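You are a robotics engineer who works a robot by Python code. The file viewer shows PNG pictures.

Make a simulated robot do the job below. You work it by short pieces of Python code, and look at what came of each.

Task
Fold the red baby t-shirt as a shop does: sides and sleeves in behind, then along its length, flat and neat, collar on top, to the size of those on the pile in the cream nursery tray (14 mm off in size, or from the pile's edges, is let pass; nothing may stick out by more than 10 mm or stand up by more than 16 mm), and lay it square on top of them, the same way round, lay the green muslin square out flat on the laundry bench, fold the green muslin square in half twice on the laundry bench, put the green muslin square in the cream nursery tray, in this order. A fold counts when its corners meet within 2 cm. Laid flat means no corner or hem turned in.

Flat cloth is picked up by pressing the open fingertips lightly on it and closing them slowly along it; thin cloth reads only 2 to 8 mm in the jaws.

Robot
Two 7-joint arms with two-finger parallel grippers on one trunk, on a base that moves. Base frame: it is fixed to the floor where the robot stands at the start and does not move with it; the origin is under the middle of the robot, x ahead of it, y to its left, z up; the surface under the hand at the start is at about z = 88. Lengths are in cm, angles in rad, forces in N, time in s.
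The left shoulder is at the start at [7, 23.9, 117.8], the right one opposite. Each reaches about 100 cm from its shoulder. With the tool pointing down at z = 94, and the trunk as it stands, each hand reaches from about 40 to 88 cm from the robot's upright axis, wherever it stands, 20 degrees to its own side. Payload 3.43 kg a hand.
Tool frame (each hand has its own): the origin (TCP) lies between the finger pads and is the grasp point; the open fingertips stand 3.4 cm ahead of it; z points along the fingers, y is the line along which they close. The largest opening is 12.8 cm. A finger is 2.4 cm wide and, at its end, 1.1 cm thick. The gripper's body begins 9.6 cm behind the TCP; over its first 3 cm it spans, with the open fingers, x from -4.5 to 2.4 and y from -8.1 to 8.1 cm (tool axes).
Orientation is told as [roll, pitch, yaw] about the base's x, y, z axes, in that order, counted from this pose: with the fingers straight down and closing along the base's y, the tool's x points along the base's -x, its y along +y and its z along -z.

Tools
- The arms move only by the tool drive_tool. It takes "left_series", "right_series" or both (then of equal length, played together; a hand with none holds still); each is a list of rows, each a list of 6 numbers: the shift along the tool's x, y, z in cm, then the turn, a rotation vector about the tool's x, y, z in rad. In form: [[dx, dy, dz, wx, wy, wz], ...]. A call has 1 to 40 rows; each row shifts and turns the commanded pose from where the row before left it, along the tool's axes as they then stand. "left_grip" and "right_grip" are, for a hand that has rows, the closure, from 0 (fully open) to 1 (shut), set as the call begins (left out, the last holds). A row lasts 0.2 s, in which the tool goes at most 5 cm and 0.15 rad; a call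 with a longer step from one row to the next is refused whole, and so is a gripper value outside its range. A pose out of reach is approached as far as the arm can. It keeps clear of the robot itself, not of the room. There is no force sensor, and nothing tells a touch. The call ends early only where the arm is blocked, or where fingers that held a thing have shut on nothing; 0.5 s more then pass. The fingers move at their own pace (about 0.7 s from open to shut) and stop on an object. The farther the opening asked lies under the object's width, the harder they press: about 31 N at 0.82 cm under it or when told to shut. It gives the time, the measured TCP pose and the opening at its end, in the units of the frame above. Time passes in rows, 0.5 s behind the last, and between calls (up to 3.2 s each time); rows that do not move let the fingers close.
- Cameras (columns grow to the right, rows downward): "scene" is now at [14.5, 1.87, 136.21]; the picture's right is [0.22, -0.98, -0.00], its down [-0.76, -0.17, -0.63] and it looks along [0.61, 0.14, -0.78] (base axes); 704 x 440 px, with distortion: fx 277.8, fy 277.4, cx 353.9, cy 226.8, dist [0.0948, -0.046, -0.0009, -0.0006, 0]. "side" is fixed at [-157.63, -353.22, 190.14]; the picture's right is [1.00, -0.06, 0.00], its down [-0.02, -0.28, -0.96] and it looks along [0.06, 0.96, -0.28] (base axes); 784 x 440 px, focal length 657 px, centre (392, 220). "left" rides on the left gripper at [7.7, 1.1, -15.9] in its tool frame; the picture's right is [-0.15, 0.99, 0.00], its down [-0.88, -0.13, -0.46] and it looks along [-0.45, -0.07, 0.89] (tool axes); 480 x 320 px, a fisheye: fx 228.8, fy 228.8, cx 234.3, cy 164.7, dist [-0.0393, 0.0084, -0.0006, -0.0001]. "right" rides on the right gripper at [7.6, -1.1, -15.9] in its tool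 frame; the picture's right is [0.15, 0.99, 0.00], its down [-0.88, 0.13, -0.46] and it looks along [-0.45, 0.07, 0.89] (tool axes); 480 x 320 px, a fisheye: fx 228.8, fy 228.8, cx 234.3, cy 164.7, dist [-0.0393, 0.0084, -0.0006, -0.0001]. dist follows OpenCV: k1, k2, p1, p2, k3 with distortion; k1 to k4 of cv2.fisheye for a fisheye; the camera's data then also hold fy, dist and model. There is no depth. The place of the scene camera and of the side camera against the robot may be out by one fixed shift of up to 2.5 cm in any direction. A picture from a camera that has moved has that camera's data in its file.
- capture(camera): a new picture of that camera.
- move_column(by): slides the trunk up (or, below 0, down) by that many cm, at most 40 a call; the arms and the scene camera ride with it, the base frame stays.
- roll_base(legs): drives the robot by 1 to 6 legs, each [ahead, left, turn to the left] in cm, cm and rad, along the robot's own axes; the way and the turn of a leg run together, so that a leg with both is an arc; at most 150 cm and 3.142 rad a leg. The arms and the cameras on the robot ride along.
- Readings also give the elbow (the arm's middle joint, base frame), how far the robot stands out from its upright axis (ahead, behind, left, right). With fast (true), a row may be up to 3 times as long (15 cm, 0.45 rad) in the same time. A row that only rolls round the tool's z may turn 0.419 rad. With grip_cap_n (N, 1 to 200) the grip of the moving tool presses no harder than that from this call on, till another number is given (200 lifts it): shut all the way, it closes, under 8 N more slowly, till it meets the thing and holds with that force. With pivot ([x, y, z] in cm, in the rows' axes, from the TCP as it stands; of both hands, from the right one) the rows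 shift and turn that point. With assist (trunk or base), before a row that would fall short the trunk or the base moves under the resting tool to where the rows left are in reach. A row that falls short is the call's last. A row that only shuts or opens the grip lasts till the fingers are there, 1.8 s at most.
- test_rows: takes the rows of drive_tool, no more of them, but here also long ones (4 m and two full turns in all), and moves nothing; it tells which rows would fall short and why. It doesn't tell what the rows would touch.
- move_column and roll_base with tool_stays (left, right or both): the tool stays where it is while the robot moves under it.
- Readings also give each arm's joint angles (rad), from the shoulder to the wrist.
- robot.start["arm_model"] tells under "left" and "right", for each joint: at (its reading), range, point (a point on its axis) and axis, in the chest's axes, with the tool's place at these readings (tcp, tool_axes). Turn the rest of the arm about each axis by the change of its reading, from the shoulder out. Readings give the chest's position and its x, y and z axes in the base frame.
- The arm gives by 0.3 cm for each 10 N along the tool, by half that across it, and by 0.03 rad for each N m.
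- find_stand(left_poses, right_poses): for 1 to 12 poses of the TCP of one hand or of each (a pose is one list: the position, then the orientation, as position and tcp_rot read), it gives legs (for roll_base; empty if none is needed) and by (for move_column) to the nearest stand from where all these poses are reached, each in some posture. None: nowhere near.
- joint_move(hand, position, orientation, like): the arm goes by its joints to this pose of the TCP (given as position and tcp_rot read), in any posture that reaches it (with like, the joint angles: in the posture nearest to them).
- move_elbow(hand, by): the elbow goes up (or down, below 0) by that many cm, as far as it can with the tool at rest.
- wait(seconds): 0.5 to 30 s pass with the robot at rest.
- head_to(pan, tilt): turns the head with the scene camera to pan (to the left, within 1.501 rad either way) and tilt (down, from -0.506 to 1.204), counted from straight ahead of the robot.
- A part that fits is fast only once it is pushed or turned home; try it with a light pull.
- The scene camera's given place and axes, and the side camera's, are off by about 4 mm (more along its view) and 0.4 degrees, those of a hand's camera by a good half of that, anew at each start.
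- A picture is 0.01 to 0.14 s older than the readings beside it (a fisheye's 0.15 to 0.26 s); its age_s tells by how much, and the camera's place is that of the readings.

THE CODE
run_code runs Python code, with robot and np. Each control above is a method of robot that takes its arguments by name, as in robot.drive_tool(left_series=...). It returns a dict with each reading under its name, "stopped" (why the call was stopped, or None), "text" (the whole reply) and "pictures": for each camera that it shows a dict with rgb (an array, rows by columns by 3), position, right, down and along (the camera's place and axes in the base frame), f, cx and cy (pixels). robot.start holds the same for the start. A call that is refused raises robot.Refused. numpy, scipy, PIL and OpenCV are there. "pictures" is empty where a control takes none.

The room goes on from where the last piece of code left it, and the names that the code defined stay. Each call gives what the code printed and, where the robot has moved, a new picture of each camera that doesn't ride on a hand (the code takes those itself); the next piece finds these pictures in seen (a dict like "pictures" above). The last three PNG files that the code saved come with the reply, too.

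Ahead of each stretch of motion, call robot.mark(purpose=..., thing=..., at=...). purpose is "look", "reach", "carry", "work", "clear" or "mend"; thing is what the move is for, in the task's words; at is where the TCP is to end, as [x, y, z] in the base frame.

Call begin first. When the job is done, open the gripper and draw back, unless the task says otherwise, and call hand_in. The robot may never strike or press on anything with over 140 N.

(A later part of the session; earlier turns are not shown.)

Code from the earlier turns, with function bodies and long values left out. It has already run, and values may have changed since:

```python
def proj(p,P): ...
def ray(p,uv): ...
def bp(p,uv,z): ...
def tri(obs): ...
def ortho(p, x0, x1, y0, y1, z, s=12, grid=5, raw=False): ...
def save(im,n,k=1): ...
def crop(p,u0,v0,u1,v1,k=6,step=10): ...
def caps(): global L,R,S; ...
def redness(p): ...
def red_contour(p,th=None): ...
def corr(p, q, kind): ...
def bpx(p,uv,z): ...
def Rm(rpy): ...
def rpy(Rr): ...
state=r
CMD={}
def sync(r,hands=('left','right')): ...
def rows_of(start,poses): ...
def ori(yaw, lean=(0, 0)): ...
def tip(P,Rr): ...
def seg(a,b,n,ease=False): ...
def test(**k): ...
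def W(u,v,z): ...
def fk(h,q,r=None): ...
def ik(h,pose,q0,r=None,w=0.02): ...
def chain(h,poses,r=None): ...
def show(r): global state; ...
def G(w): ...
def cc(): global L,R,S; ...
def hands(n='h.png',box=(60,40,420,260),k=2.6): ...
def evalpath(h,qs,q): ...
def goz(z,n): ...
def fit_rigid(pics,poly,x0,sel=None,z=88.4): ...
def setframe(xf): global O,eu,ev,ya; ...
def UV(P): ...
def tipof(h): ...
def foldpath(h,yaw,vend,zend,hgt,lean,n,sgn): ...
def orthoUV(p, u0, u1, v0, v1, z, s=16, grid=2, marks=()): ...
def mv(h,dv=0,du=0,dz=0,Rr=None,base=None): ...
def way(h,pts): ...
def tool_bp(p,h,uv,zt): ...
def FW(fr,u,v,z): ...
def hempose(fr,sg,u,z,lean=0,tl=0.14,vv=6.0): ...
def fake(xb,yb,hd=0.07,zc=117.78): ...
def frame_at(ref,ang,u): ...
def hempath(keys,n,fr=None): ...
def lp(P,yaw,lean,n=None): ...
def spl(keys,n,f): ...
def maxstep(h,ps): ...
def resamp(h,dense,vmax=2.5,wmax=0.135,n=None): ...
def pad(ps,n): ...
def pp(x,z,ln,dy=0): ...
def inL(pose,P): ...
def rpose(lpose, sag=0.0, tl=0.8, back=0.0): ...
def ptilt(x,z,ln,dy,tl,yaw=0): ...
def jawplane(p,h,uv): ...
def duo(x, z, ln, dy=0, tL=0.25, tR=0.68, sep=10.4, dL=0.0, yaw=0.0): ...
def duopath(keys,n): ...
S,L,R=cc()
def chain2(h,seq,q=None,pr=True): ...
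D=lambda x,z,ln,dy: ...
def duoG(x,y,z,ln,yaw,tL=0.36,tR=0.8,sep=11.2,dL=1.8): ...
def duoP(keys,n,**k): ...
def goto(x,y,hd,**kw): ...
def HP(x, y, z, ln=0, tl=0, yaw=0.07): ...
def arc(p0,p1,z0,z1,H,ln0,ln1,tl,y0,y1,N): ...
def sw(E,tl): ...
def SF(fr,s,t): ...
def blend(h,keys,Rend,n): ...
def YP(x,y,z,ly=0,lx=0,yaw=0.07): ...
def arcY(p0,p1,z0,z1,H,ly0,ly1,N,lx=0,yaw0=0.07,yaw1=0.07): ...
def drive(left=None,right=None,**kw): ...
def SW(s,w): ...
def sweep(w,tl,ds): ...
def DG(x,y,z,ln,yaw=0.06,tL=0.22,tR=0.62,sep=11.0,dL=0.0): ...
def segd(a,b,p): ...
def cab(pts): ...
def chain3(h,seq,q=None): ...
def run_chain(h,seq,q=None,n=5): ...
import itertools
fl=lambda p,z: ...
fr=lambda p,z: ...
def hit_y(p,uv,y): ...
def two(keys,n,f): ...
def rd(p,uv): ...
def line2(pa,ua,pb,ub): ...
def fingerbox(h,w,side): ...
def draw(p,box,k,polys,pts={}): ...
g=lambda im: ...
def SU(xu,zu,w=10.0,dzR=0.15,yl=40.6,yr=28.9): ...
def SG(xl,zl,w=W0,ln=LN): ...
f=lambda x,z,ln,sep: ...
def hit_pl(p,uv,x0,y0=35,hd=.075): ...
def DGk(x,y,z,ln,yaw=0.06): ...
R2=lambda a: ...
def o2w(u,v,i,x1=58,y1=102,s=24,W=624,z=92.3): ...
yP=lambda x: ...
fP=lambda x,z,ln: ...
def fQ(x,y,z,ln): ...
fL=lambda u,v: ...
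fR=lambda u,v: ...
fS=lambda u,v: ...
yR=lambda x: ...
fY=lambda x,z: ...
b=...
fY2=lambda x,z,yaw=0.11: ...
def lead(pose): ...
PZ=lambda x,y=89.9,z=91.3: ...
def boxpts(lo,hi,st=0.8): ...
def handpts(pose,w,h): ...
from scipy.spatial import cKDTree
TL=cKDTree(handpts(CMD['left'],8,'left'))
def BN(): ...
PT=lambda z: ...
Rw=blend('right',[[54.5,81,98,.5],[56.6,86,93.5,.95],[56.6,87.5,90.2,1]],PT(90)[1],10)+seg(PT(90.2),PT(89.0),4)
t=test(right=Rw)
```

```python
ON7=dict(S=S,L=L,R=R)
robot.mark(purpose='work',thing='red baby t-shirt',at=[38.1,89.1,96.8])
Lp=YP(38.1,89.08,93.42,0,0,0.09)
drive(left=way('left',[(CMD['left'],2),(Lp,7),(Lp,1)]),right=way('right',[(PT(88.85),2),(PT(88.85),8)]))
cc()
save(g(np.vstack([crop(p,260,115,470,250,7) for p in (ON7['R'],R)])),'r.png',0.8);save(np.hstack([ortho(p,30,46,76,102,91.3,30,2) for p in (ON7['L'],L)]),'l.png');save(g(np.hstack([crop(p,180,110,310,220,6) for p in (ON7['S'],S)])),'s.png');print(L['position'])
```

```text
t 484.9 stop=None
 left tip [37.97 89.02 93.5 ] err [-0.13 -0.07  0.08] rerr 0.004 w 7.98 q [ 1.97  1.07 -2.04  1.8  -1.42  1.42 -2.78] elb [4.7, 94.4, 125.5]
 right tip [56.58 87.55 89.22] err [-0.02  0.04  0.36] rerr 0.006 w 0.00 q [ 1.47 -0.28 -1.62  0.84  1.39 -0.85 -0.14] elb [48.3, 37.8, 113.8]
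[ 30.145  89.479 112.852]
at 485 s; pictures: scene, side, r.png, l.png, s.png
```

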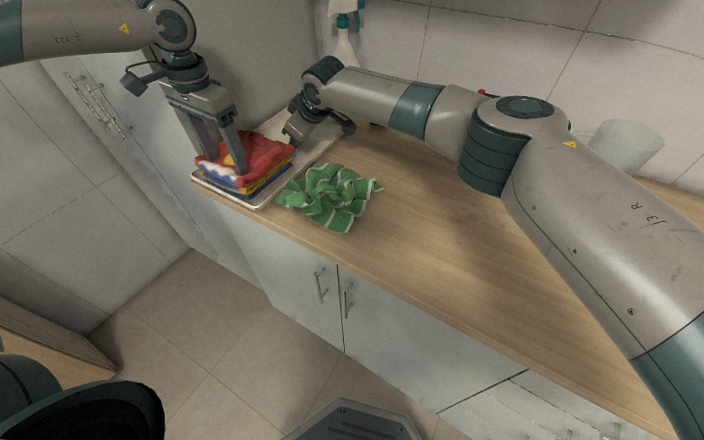

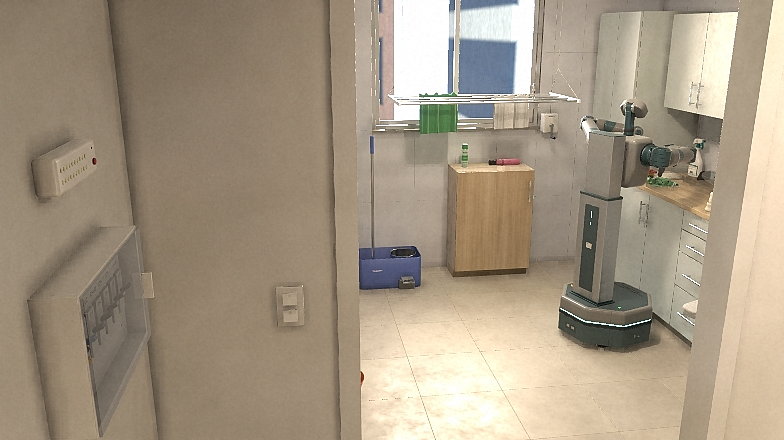

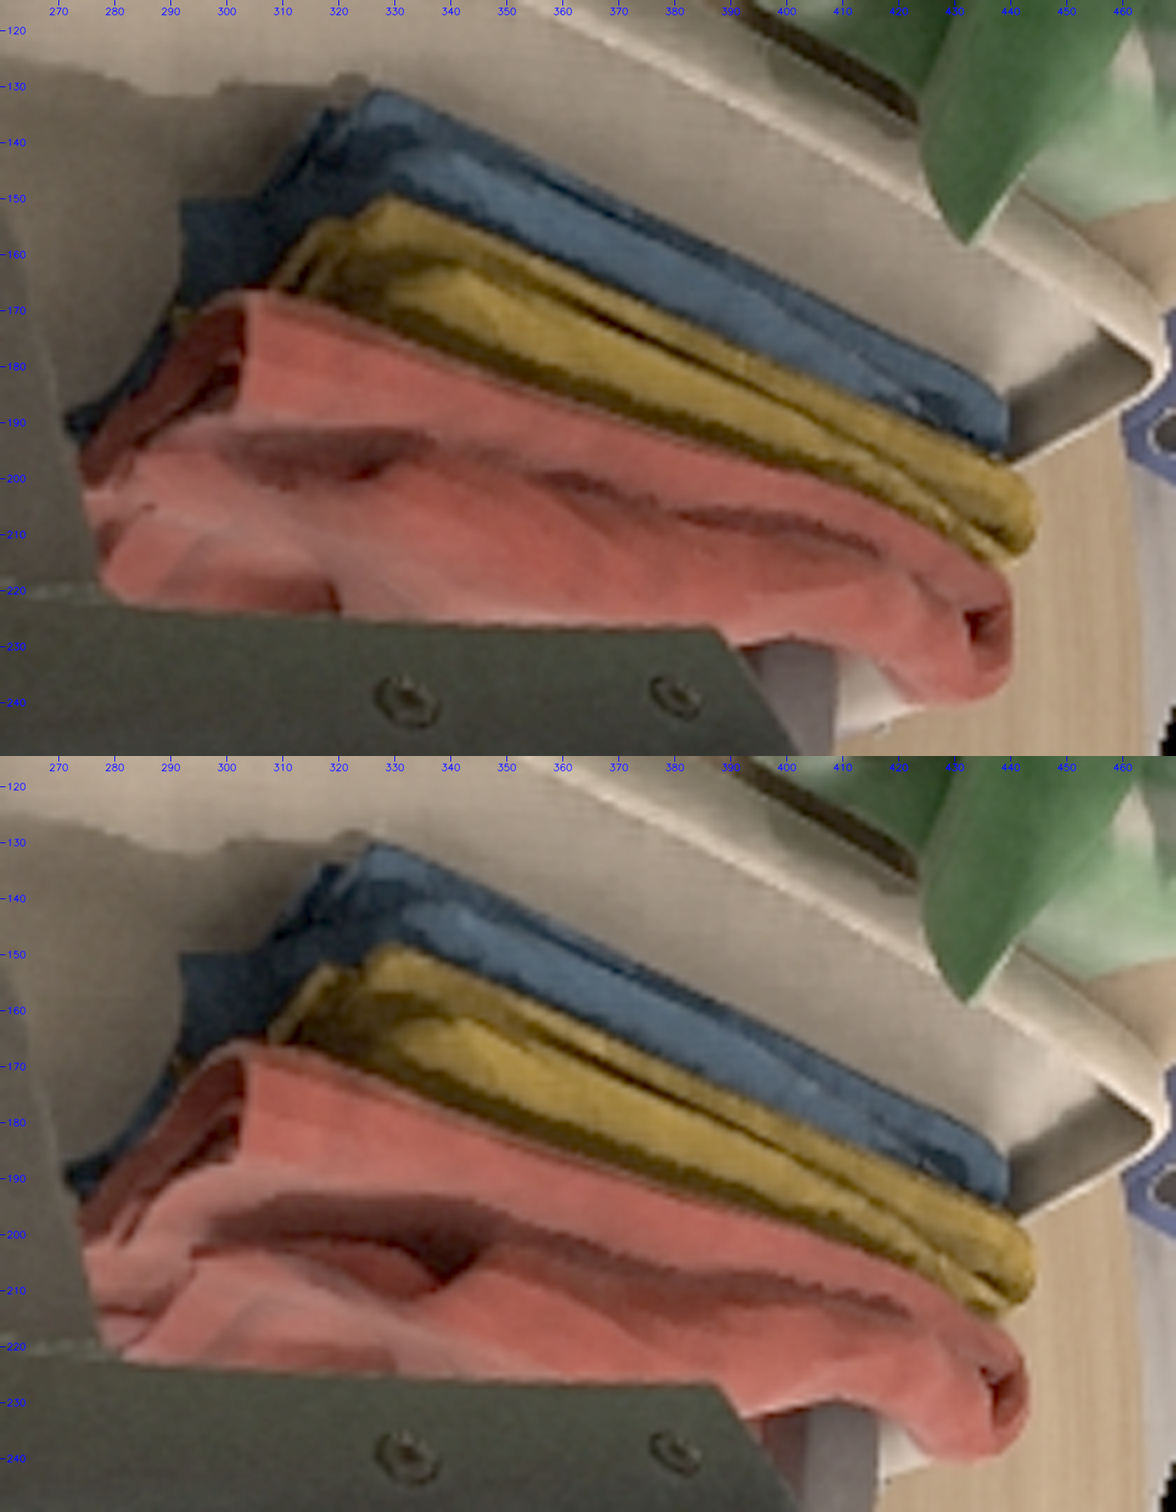

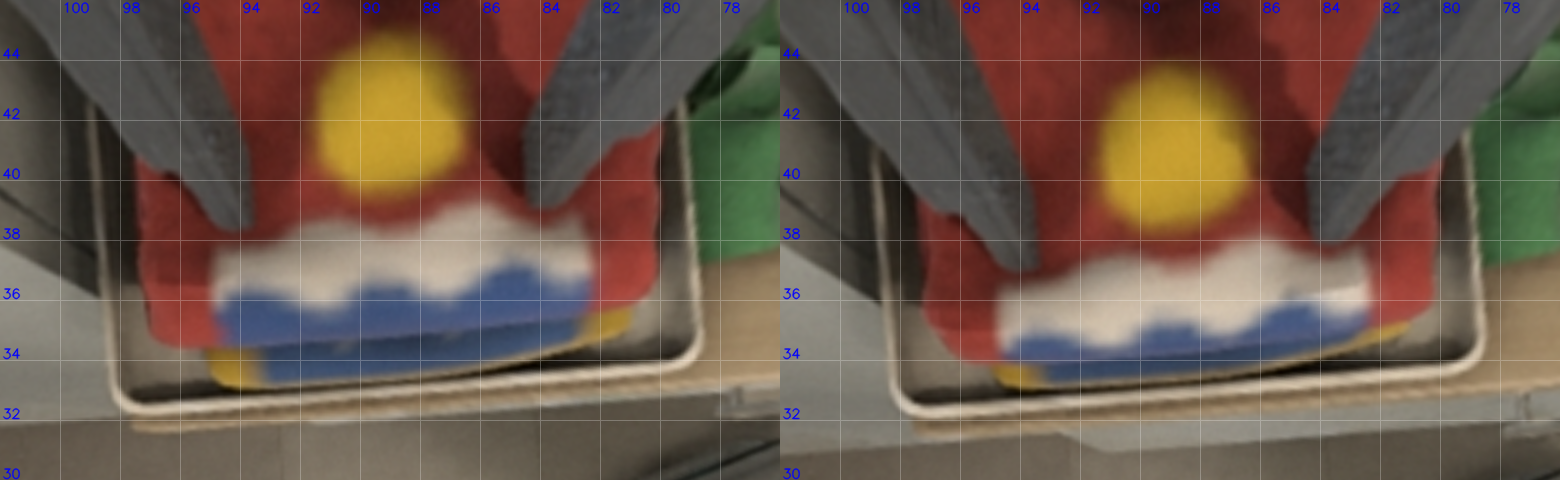

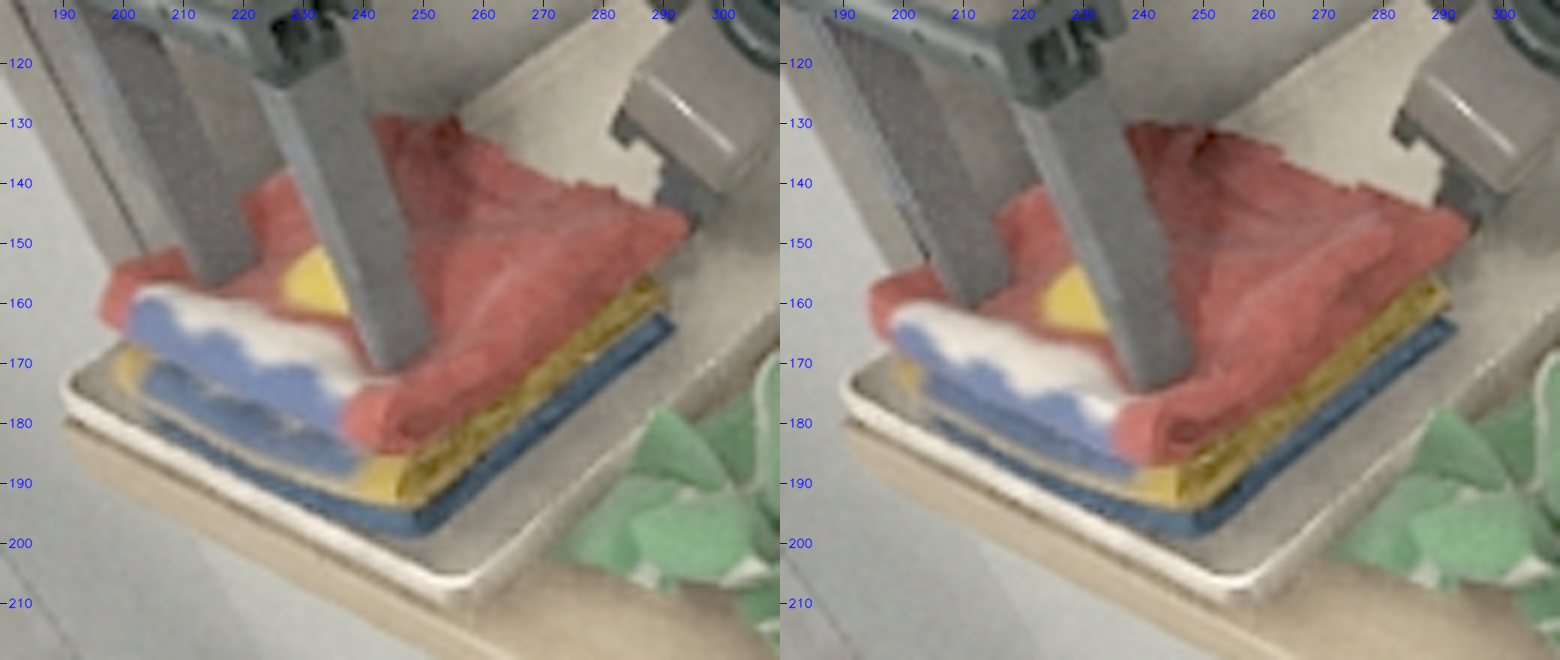

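```python
robot.mark(purpose='work',thing='red baby t-shirt',at=[51.9,89.2,95.9])
fY3=lambda x,z,yaw=0.085:YP(x,89.25+0.075*(x-52),z,0,0,yaw)
OBS=HP(47.5,74.5,97,0,-0.68,0.075)
Rw=blend('right',[[56.8,86.5,92.5,0],[55,81,96.5,.4],[47.5,74.5,97,1]],OBS[1],8)
Lw=way('left',[(YP(38.1,89.1,95.3,0,0,0.09),3),(YP(38.5,89.1,97.3,0,0,0.09),2),(YP(39.5,89.1,97.8,0,0,0.09),3)])
t=test(left=Lw,right=Rw)
assert 'every row' in t['text']
drive(left=Lw,right=Rw,quiet=True)
cc();ON8=dict(S=S,L=L,R=R)
Lw=way('left',[(fY3(52.6,97.2),4),(fY3(54.0,95.6),2),(fY3(53.9,92.45),4),(fY3(53.3,92.45),1)])
t=test(left=Lw);assert 'every row' in t['text']
drive(left=Lw,right=[OBS]*len(Lw),lw=11.8,rw=12.5)
cc();ON9=dict(S=S,L=L,R=R)
save(g(crop(R,150,70,340,200,7)),'r.png');save(np.hstack([ortho(ON8['L'],30,58,76,102,93.3,28,2),ortho(L,30,58,76,102,93.3,28,2)]),'l.png');save(g(crop(S,180,110,310,220,6)),'s.png')
```

```text
every row is in reach
every row is in reach
t 490.0 stop=None
 left tip [53.17 89.34 92.51] err [-0.12 -0.01  0.06] rerr 0.003 w 11.78 q [ 1.82  0.72 -1.98  1.29 -1.32  1.39 -2.94] elb [19.4, 89.5, 125.2]
 right tip [47.4  74.5  97.08] err [-0.11  0.01  0.09] rerr 0.006 w 12.53 q [ 1.58  0.09 -1.57  1.62  1.35 -0.93  0.36] elb [57.0, 24.6, 118.3]
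at 490 s; pictures: scene, side, r.png, l.png, s.png
```

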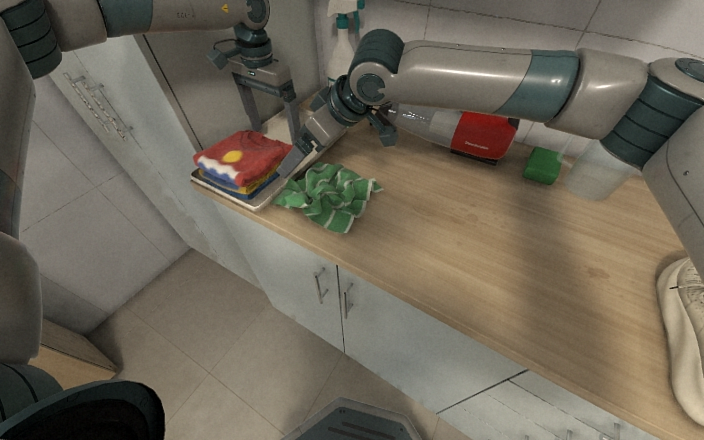

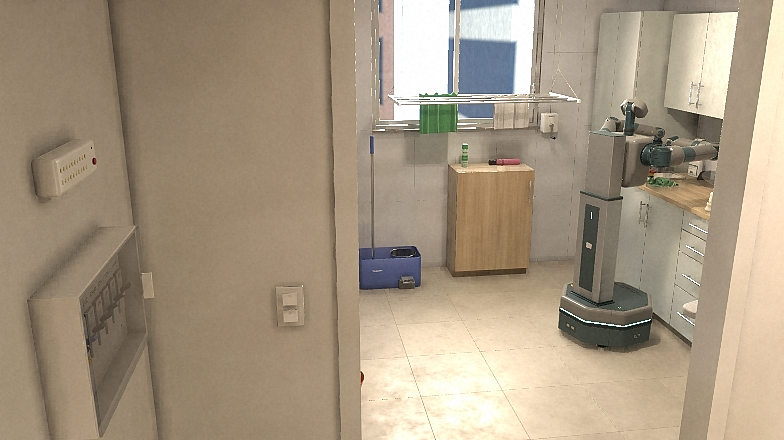

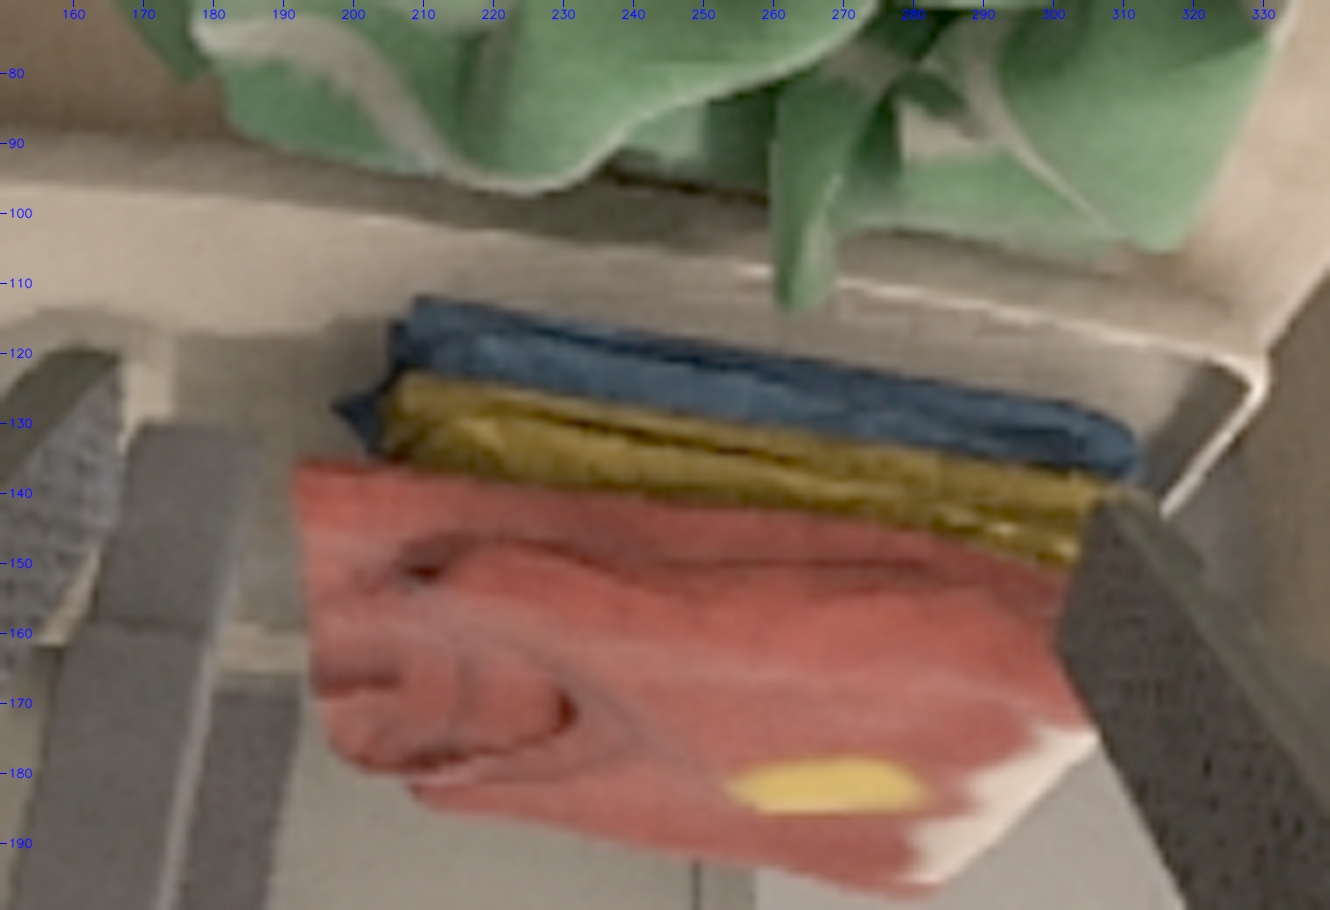

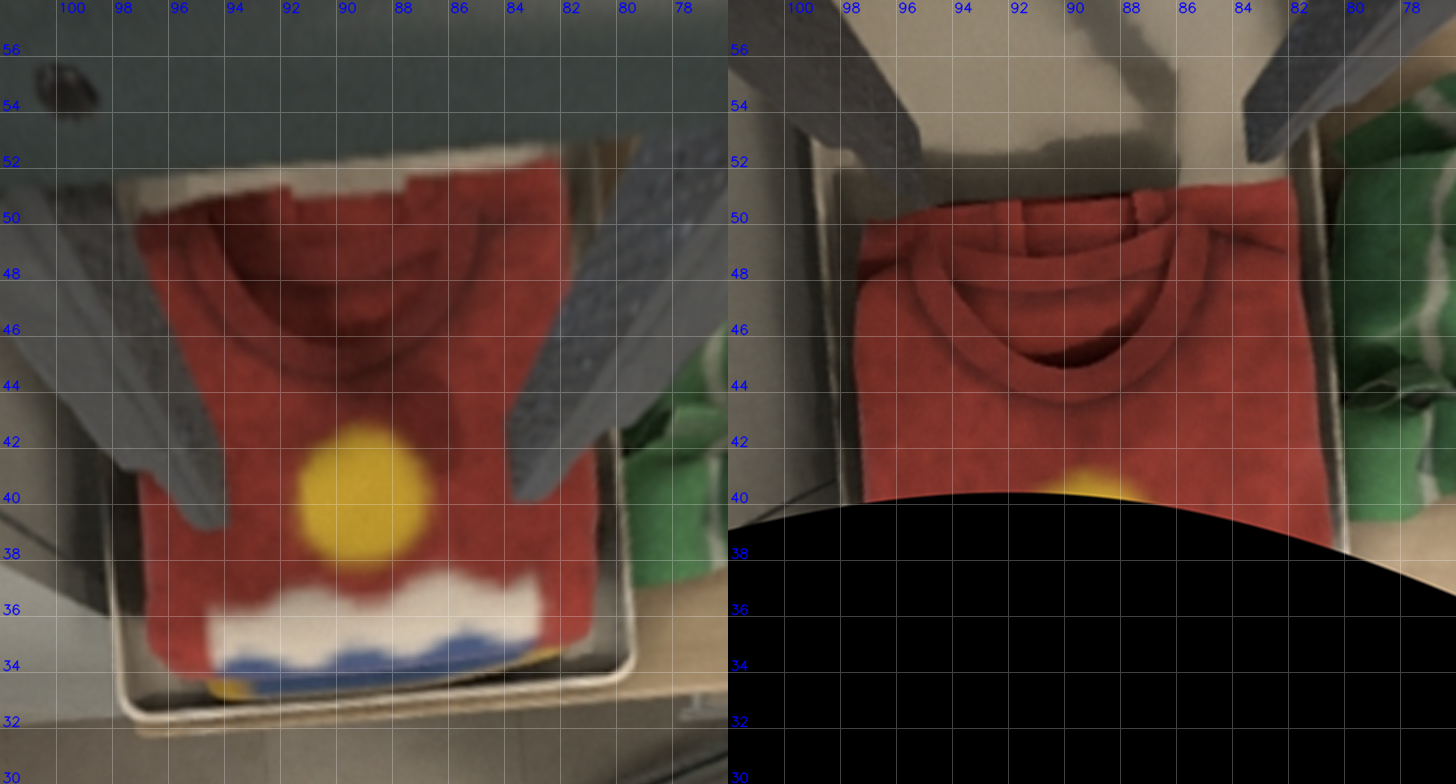

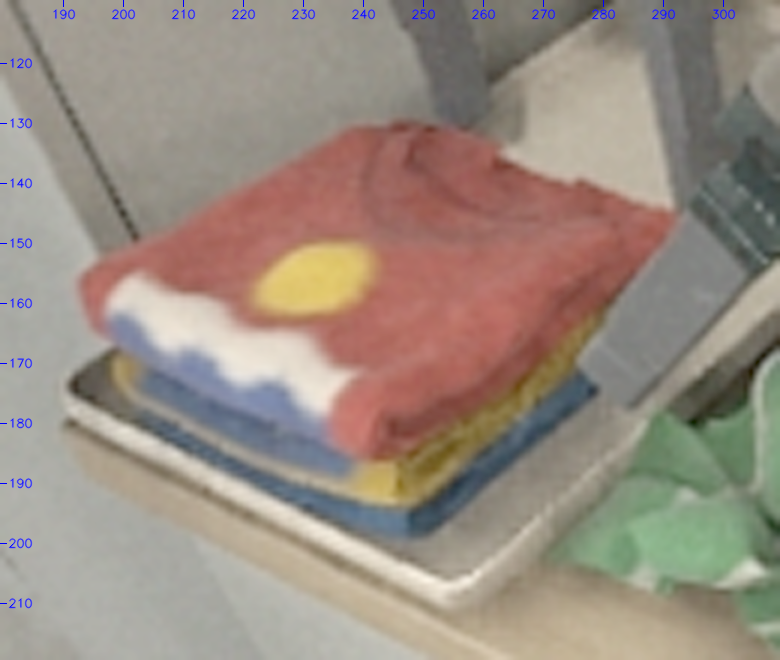

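```python
drive(left=way('left',[(fY3(52.3,92.42,.1),2),(fY3(51.05,92.42,.1),8),(fY3(51.05,92.42,.1),2)]))
cc();ON10=dict(S=S,L=L,R=R)
save(g(np.vstack([crop(p,170,105,330,200,8) for p in (ON9['R'],R)])),'r.png');save(np.hstack([ortho(ON9['L'],36,58,76,102,93.3,28,2),ortho(L,36,58,76,102,93.3,28,2)]),'l.png');save(g(np.hstack([crop(p,180,110,310,220,6) for p in (ON9['S'],S)])),'s.png')
```

```text
t 492.4 stop=None
 left tip [50.96 89.11 92.45] err [-0.08 -0.06  0.03] rerr 0.003 w 11.79 q [ 1.84  0.78 -1.99  1.39 -1.34  1.38 -2.89] elb [17.2, 90.6, 125.4]
 right tip [47.43 74.49 97.04] err [-0.08  0.    0.05] rerr 0.006 w 12.53 q [ 1.58  0.09 -1.57  1.62  1.35 -0.93  0.36] elb [57.0, 24.6, 118.3]
at 492 s; pictures: scene, side, r.png, l.png, s.png
```

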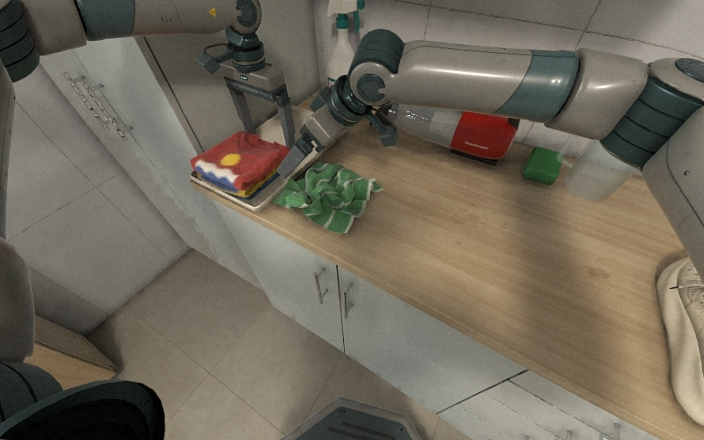

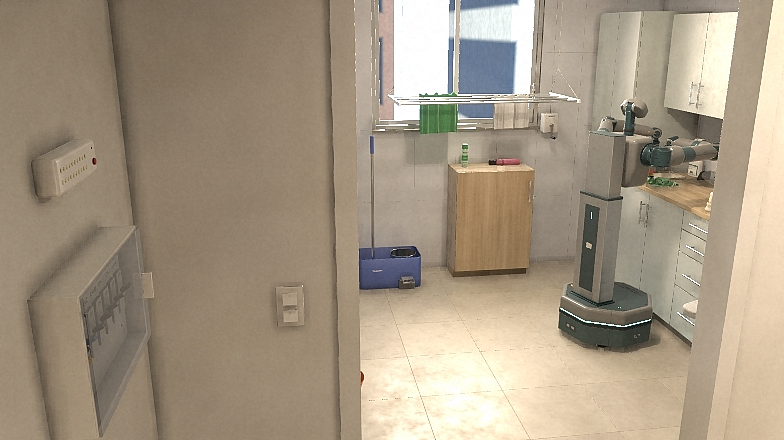

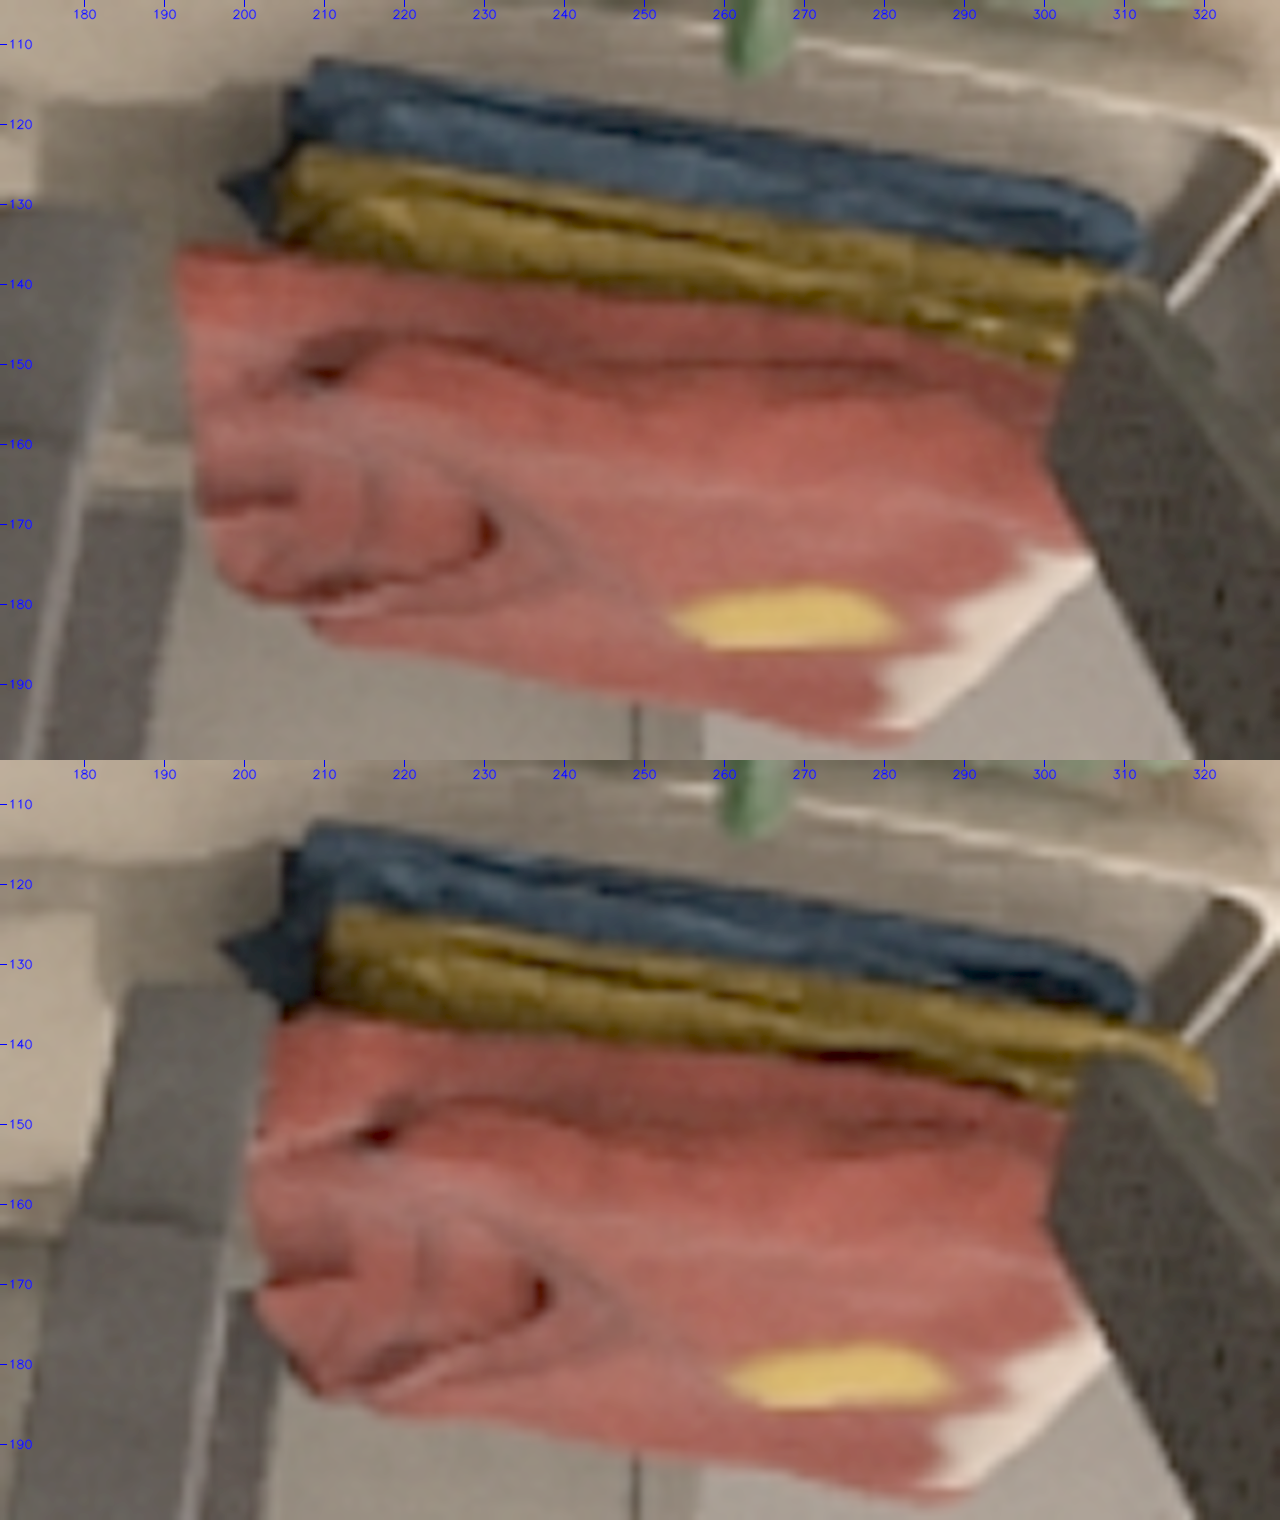

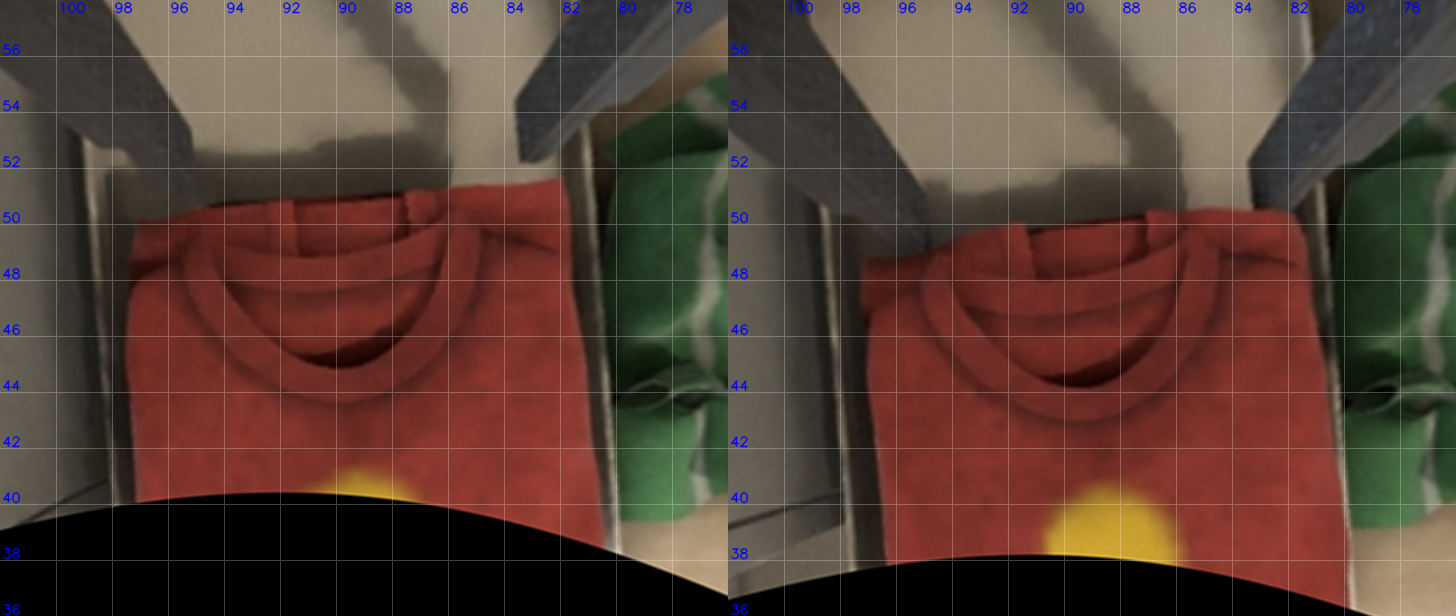

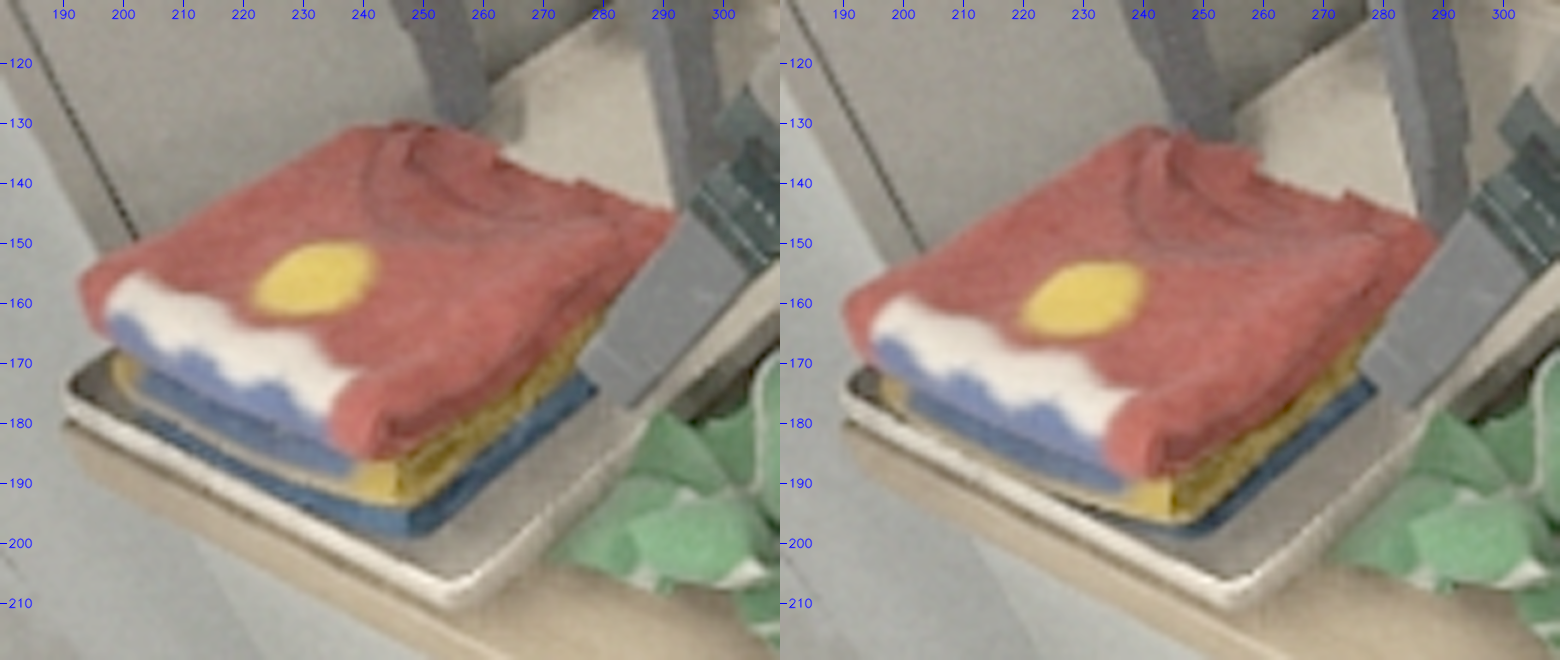

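```python
PZ=lambda x,y=89.9,z=91.55:HP(x,y,z,0.52,-0.92,0.13)
print(np.round(lead(PZ(30.4)),2))
robot.mark(purpose='mend',thing='pile in the cream nursery tray',at=[29.5,87.2,93.3])
Rw=blend('right',[[39,75.5,97.5,.35],[32.5,79,96,.7],[30.0,85,93,.95],[30.4,89.7,91.55,1]],PZ(31)[1],15)
TL=cKDTree(handpts(CMD['left'],11.8,'left'))
print('gap',min(TL.query(handpts(p,3,'right'))[0].min() for p in Rw+[PZ(33)]),'low',[round(handpts(p,0,'right')[:,2].min(),1) for p in Rw])
t=test(right=Rw+[PZ(31.5),PZ(33)])
if 'every row' in t['text']: drive(right=Rw,rw=0,grip_cap_n=200)
cc();save(g(R['rgb']),'r.png',3);save(g(crop(S,170,100,320,230,7)),'s.png')
```

```text
[[30.78 90.68 92.93]
 [28.89 90.44 91.83]
 [31.91 89.36 91.27]
 [30.02 89.12 90.17]]
gap 6.147091266178649 low [np.float64(96.4), np.float64(96.5), np.float64(96.5), np.float64(96.3), np.float64(96.0), np.float64(95.6), np.float64(94.9), np.float64(94.1), np.float64(93.2), np.float64(92.3), np.float64(91.5), np.float64(90.9), np.float64(90.5), np.float64(90.1), np.float64(89.9)]
every row is in reach
t 496.0 stop=None
 left tip [50.95 89.09 92.43] err [-0.09 -0.08  0.01] rerr 0.003 w 11.79 q [ 1.84  0.77 -1.99  1.39 -1.34  1.39 -2.89] elb [17.3, 90.6, 125.3]
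 right tip [30.34 89.69 91.52] err [-0.06 -0.01 -0.02] rerr 0.004 w 0.00 q [ 1.44 -0.38 -1.79  1.52  0.44 -0.98  0.78] elb [45.1, 40.6, 112.3]
at 497 s; pictures: scene, side, r.png, s.png
```

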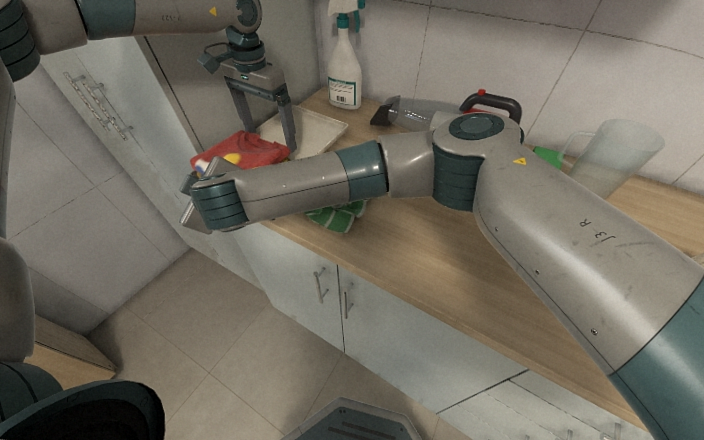

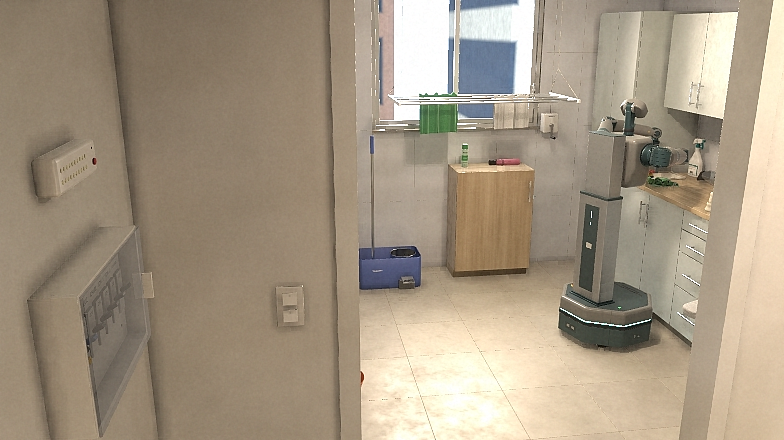

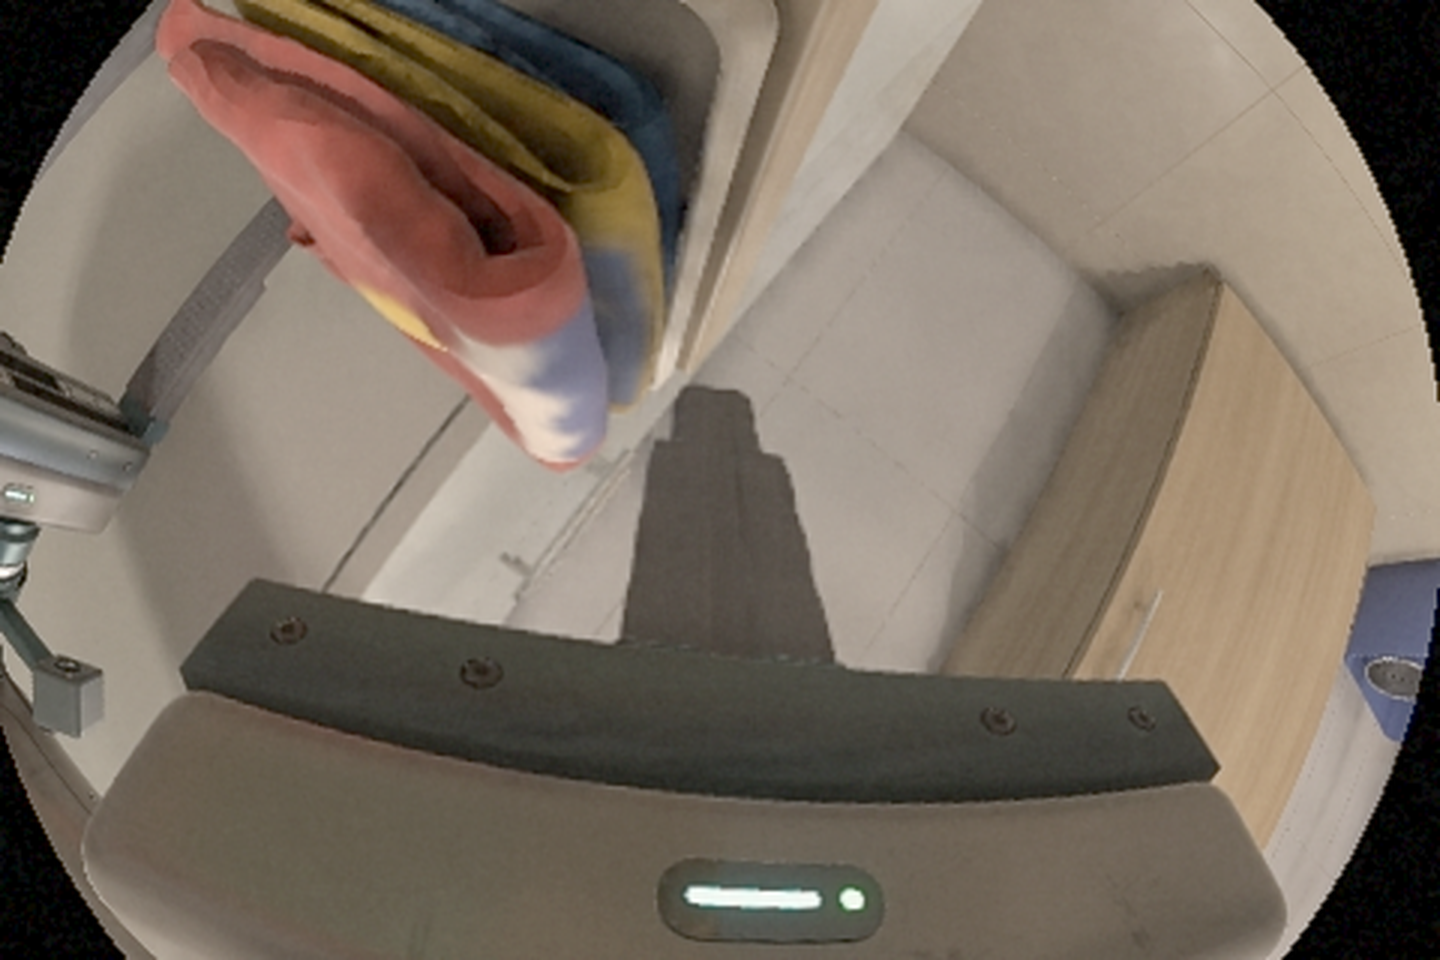

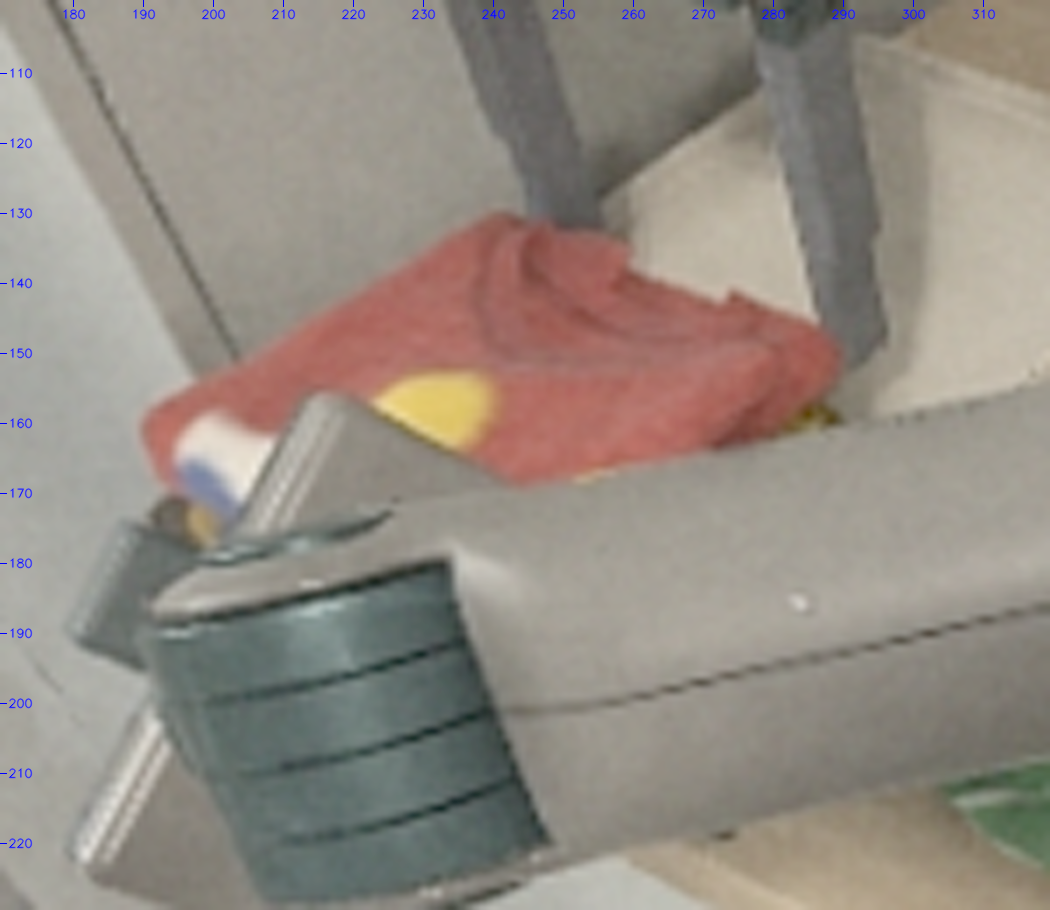

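```python
ON11=dict(S=S,L=L,R=R)
drive(right=way('right',[(PZ(31.0,89.6,91.35),3),(PZ(31.85,89.95,91.35),7),(PZ(31.85,89.95,91.35),1)]))
cc();ON12=dict(S=S,L=L,R=R)
save(g(np.hstack([crop(p,120,0,270,165,6) for p in (ON11['R'],R)])),'r.png');save(np.hstack([ortho(ON11['L'],36,58,76,102,93.3,28,2),ortho(L,36,58,76,102,93.3,28,2)]),'l.png');save(g(np.hstack([crop(p,180,110,310,220,6) for p in (ON11['S'],S)])),'s.png')
```

```text
t 499.0 stop=None
 left tip [51.01 89.05 92.47] err [-0.04 -0.12  0.05] rerr 0.004 w 11.80 q [ 1.84  0.77 -1.99  1.38 -1.34  1.38 -2.88] elb [17.3, 90.6, 125.3]
 right tip [31.64 89.97 91.33] err [-0.19  0.02 -0.01] rerr 0.008 w 0.00 q [ 1.44 -0.37 -1.79  1.5   0.44 -0.95  0.76] elb [45.5, 40.2, 112.2]
at 499 s; pictures: scene, side, r.png, l.png, s.png
```

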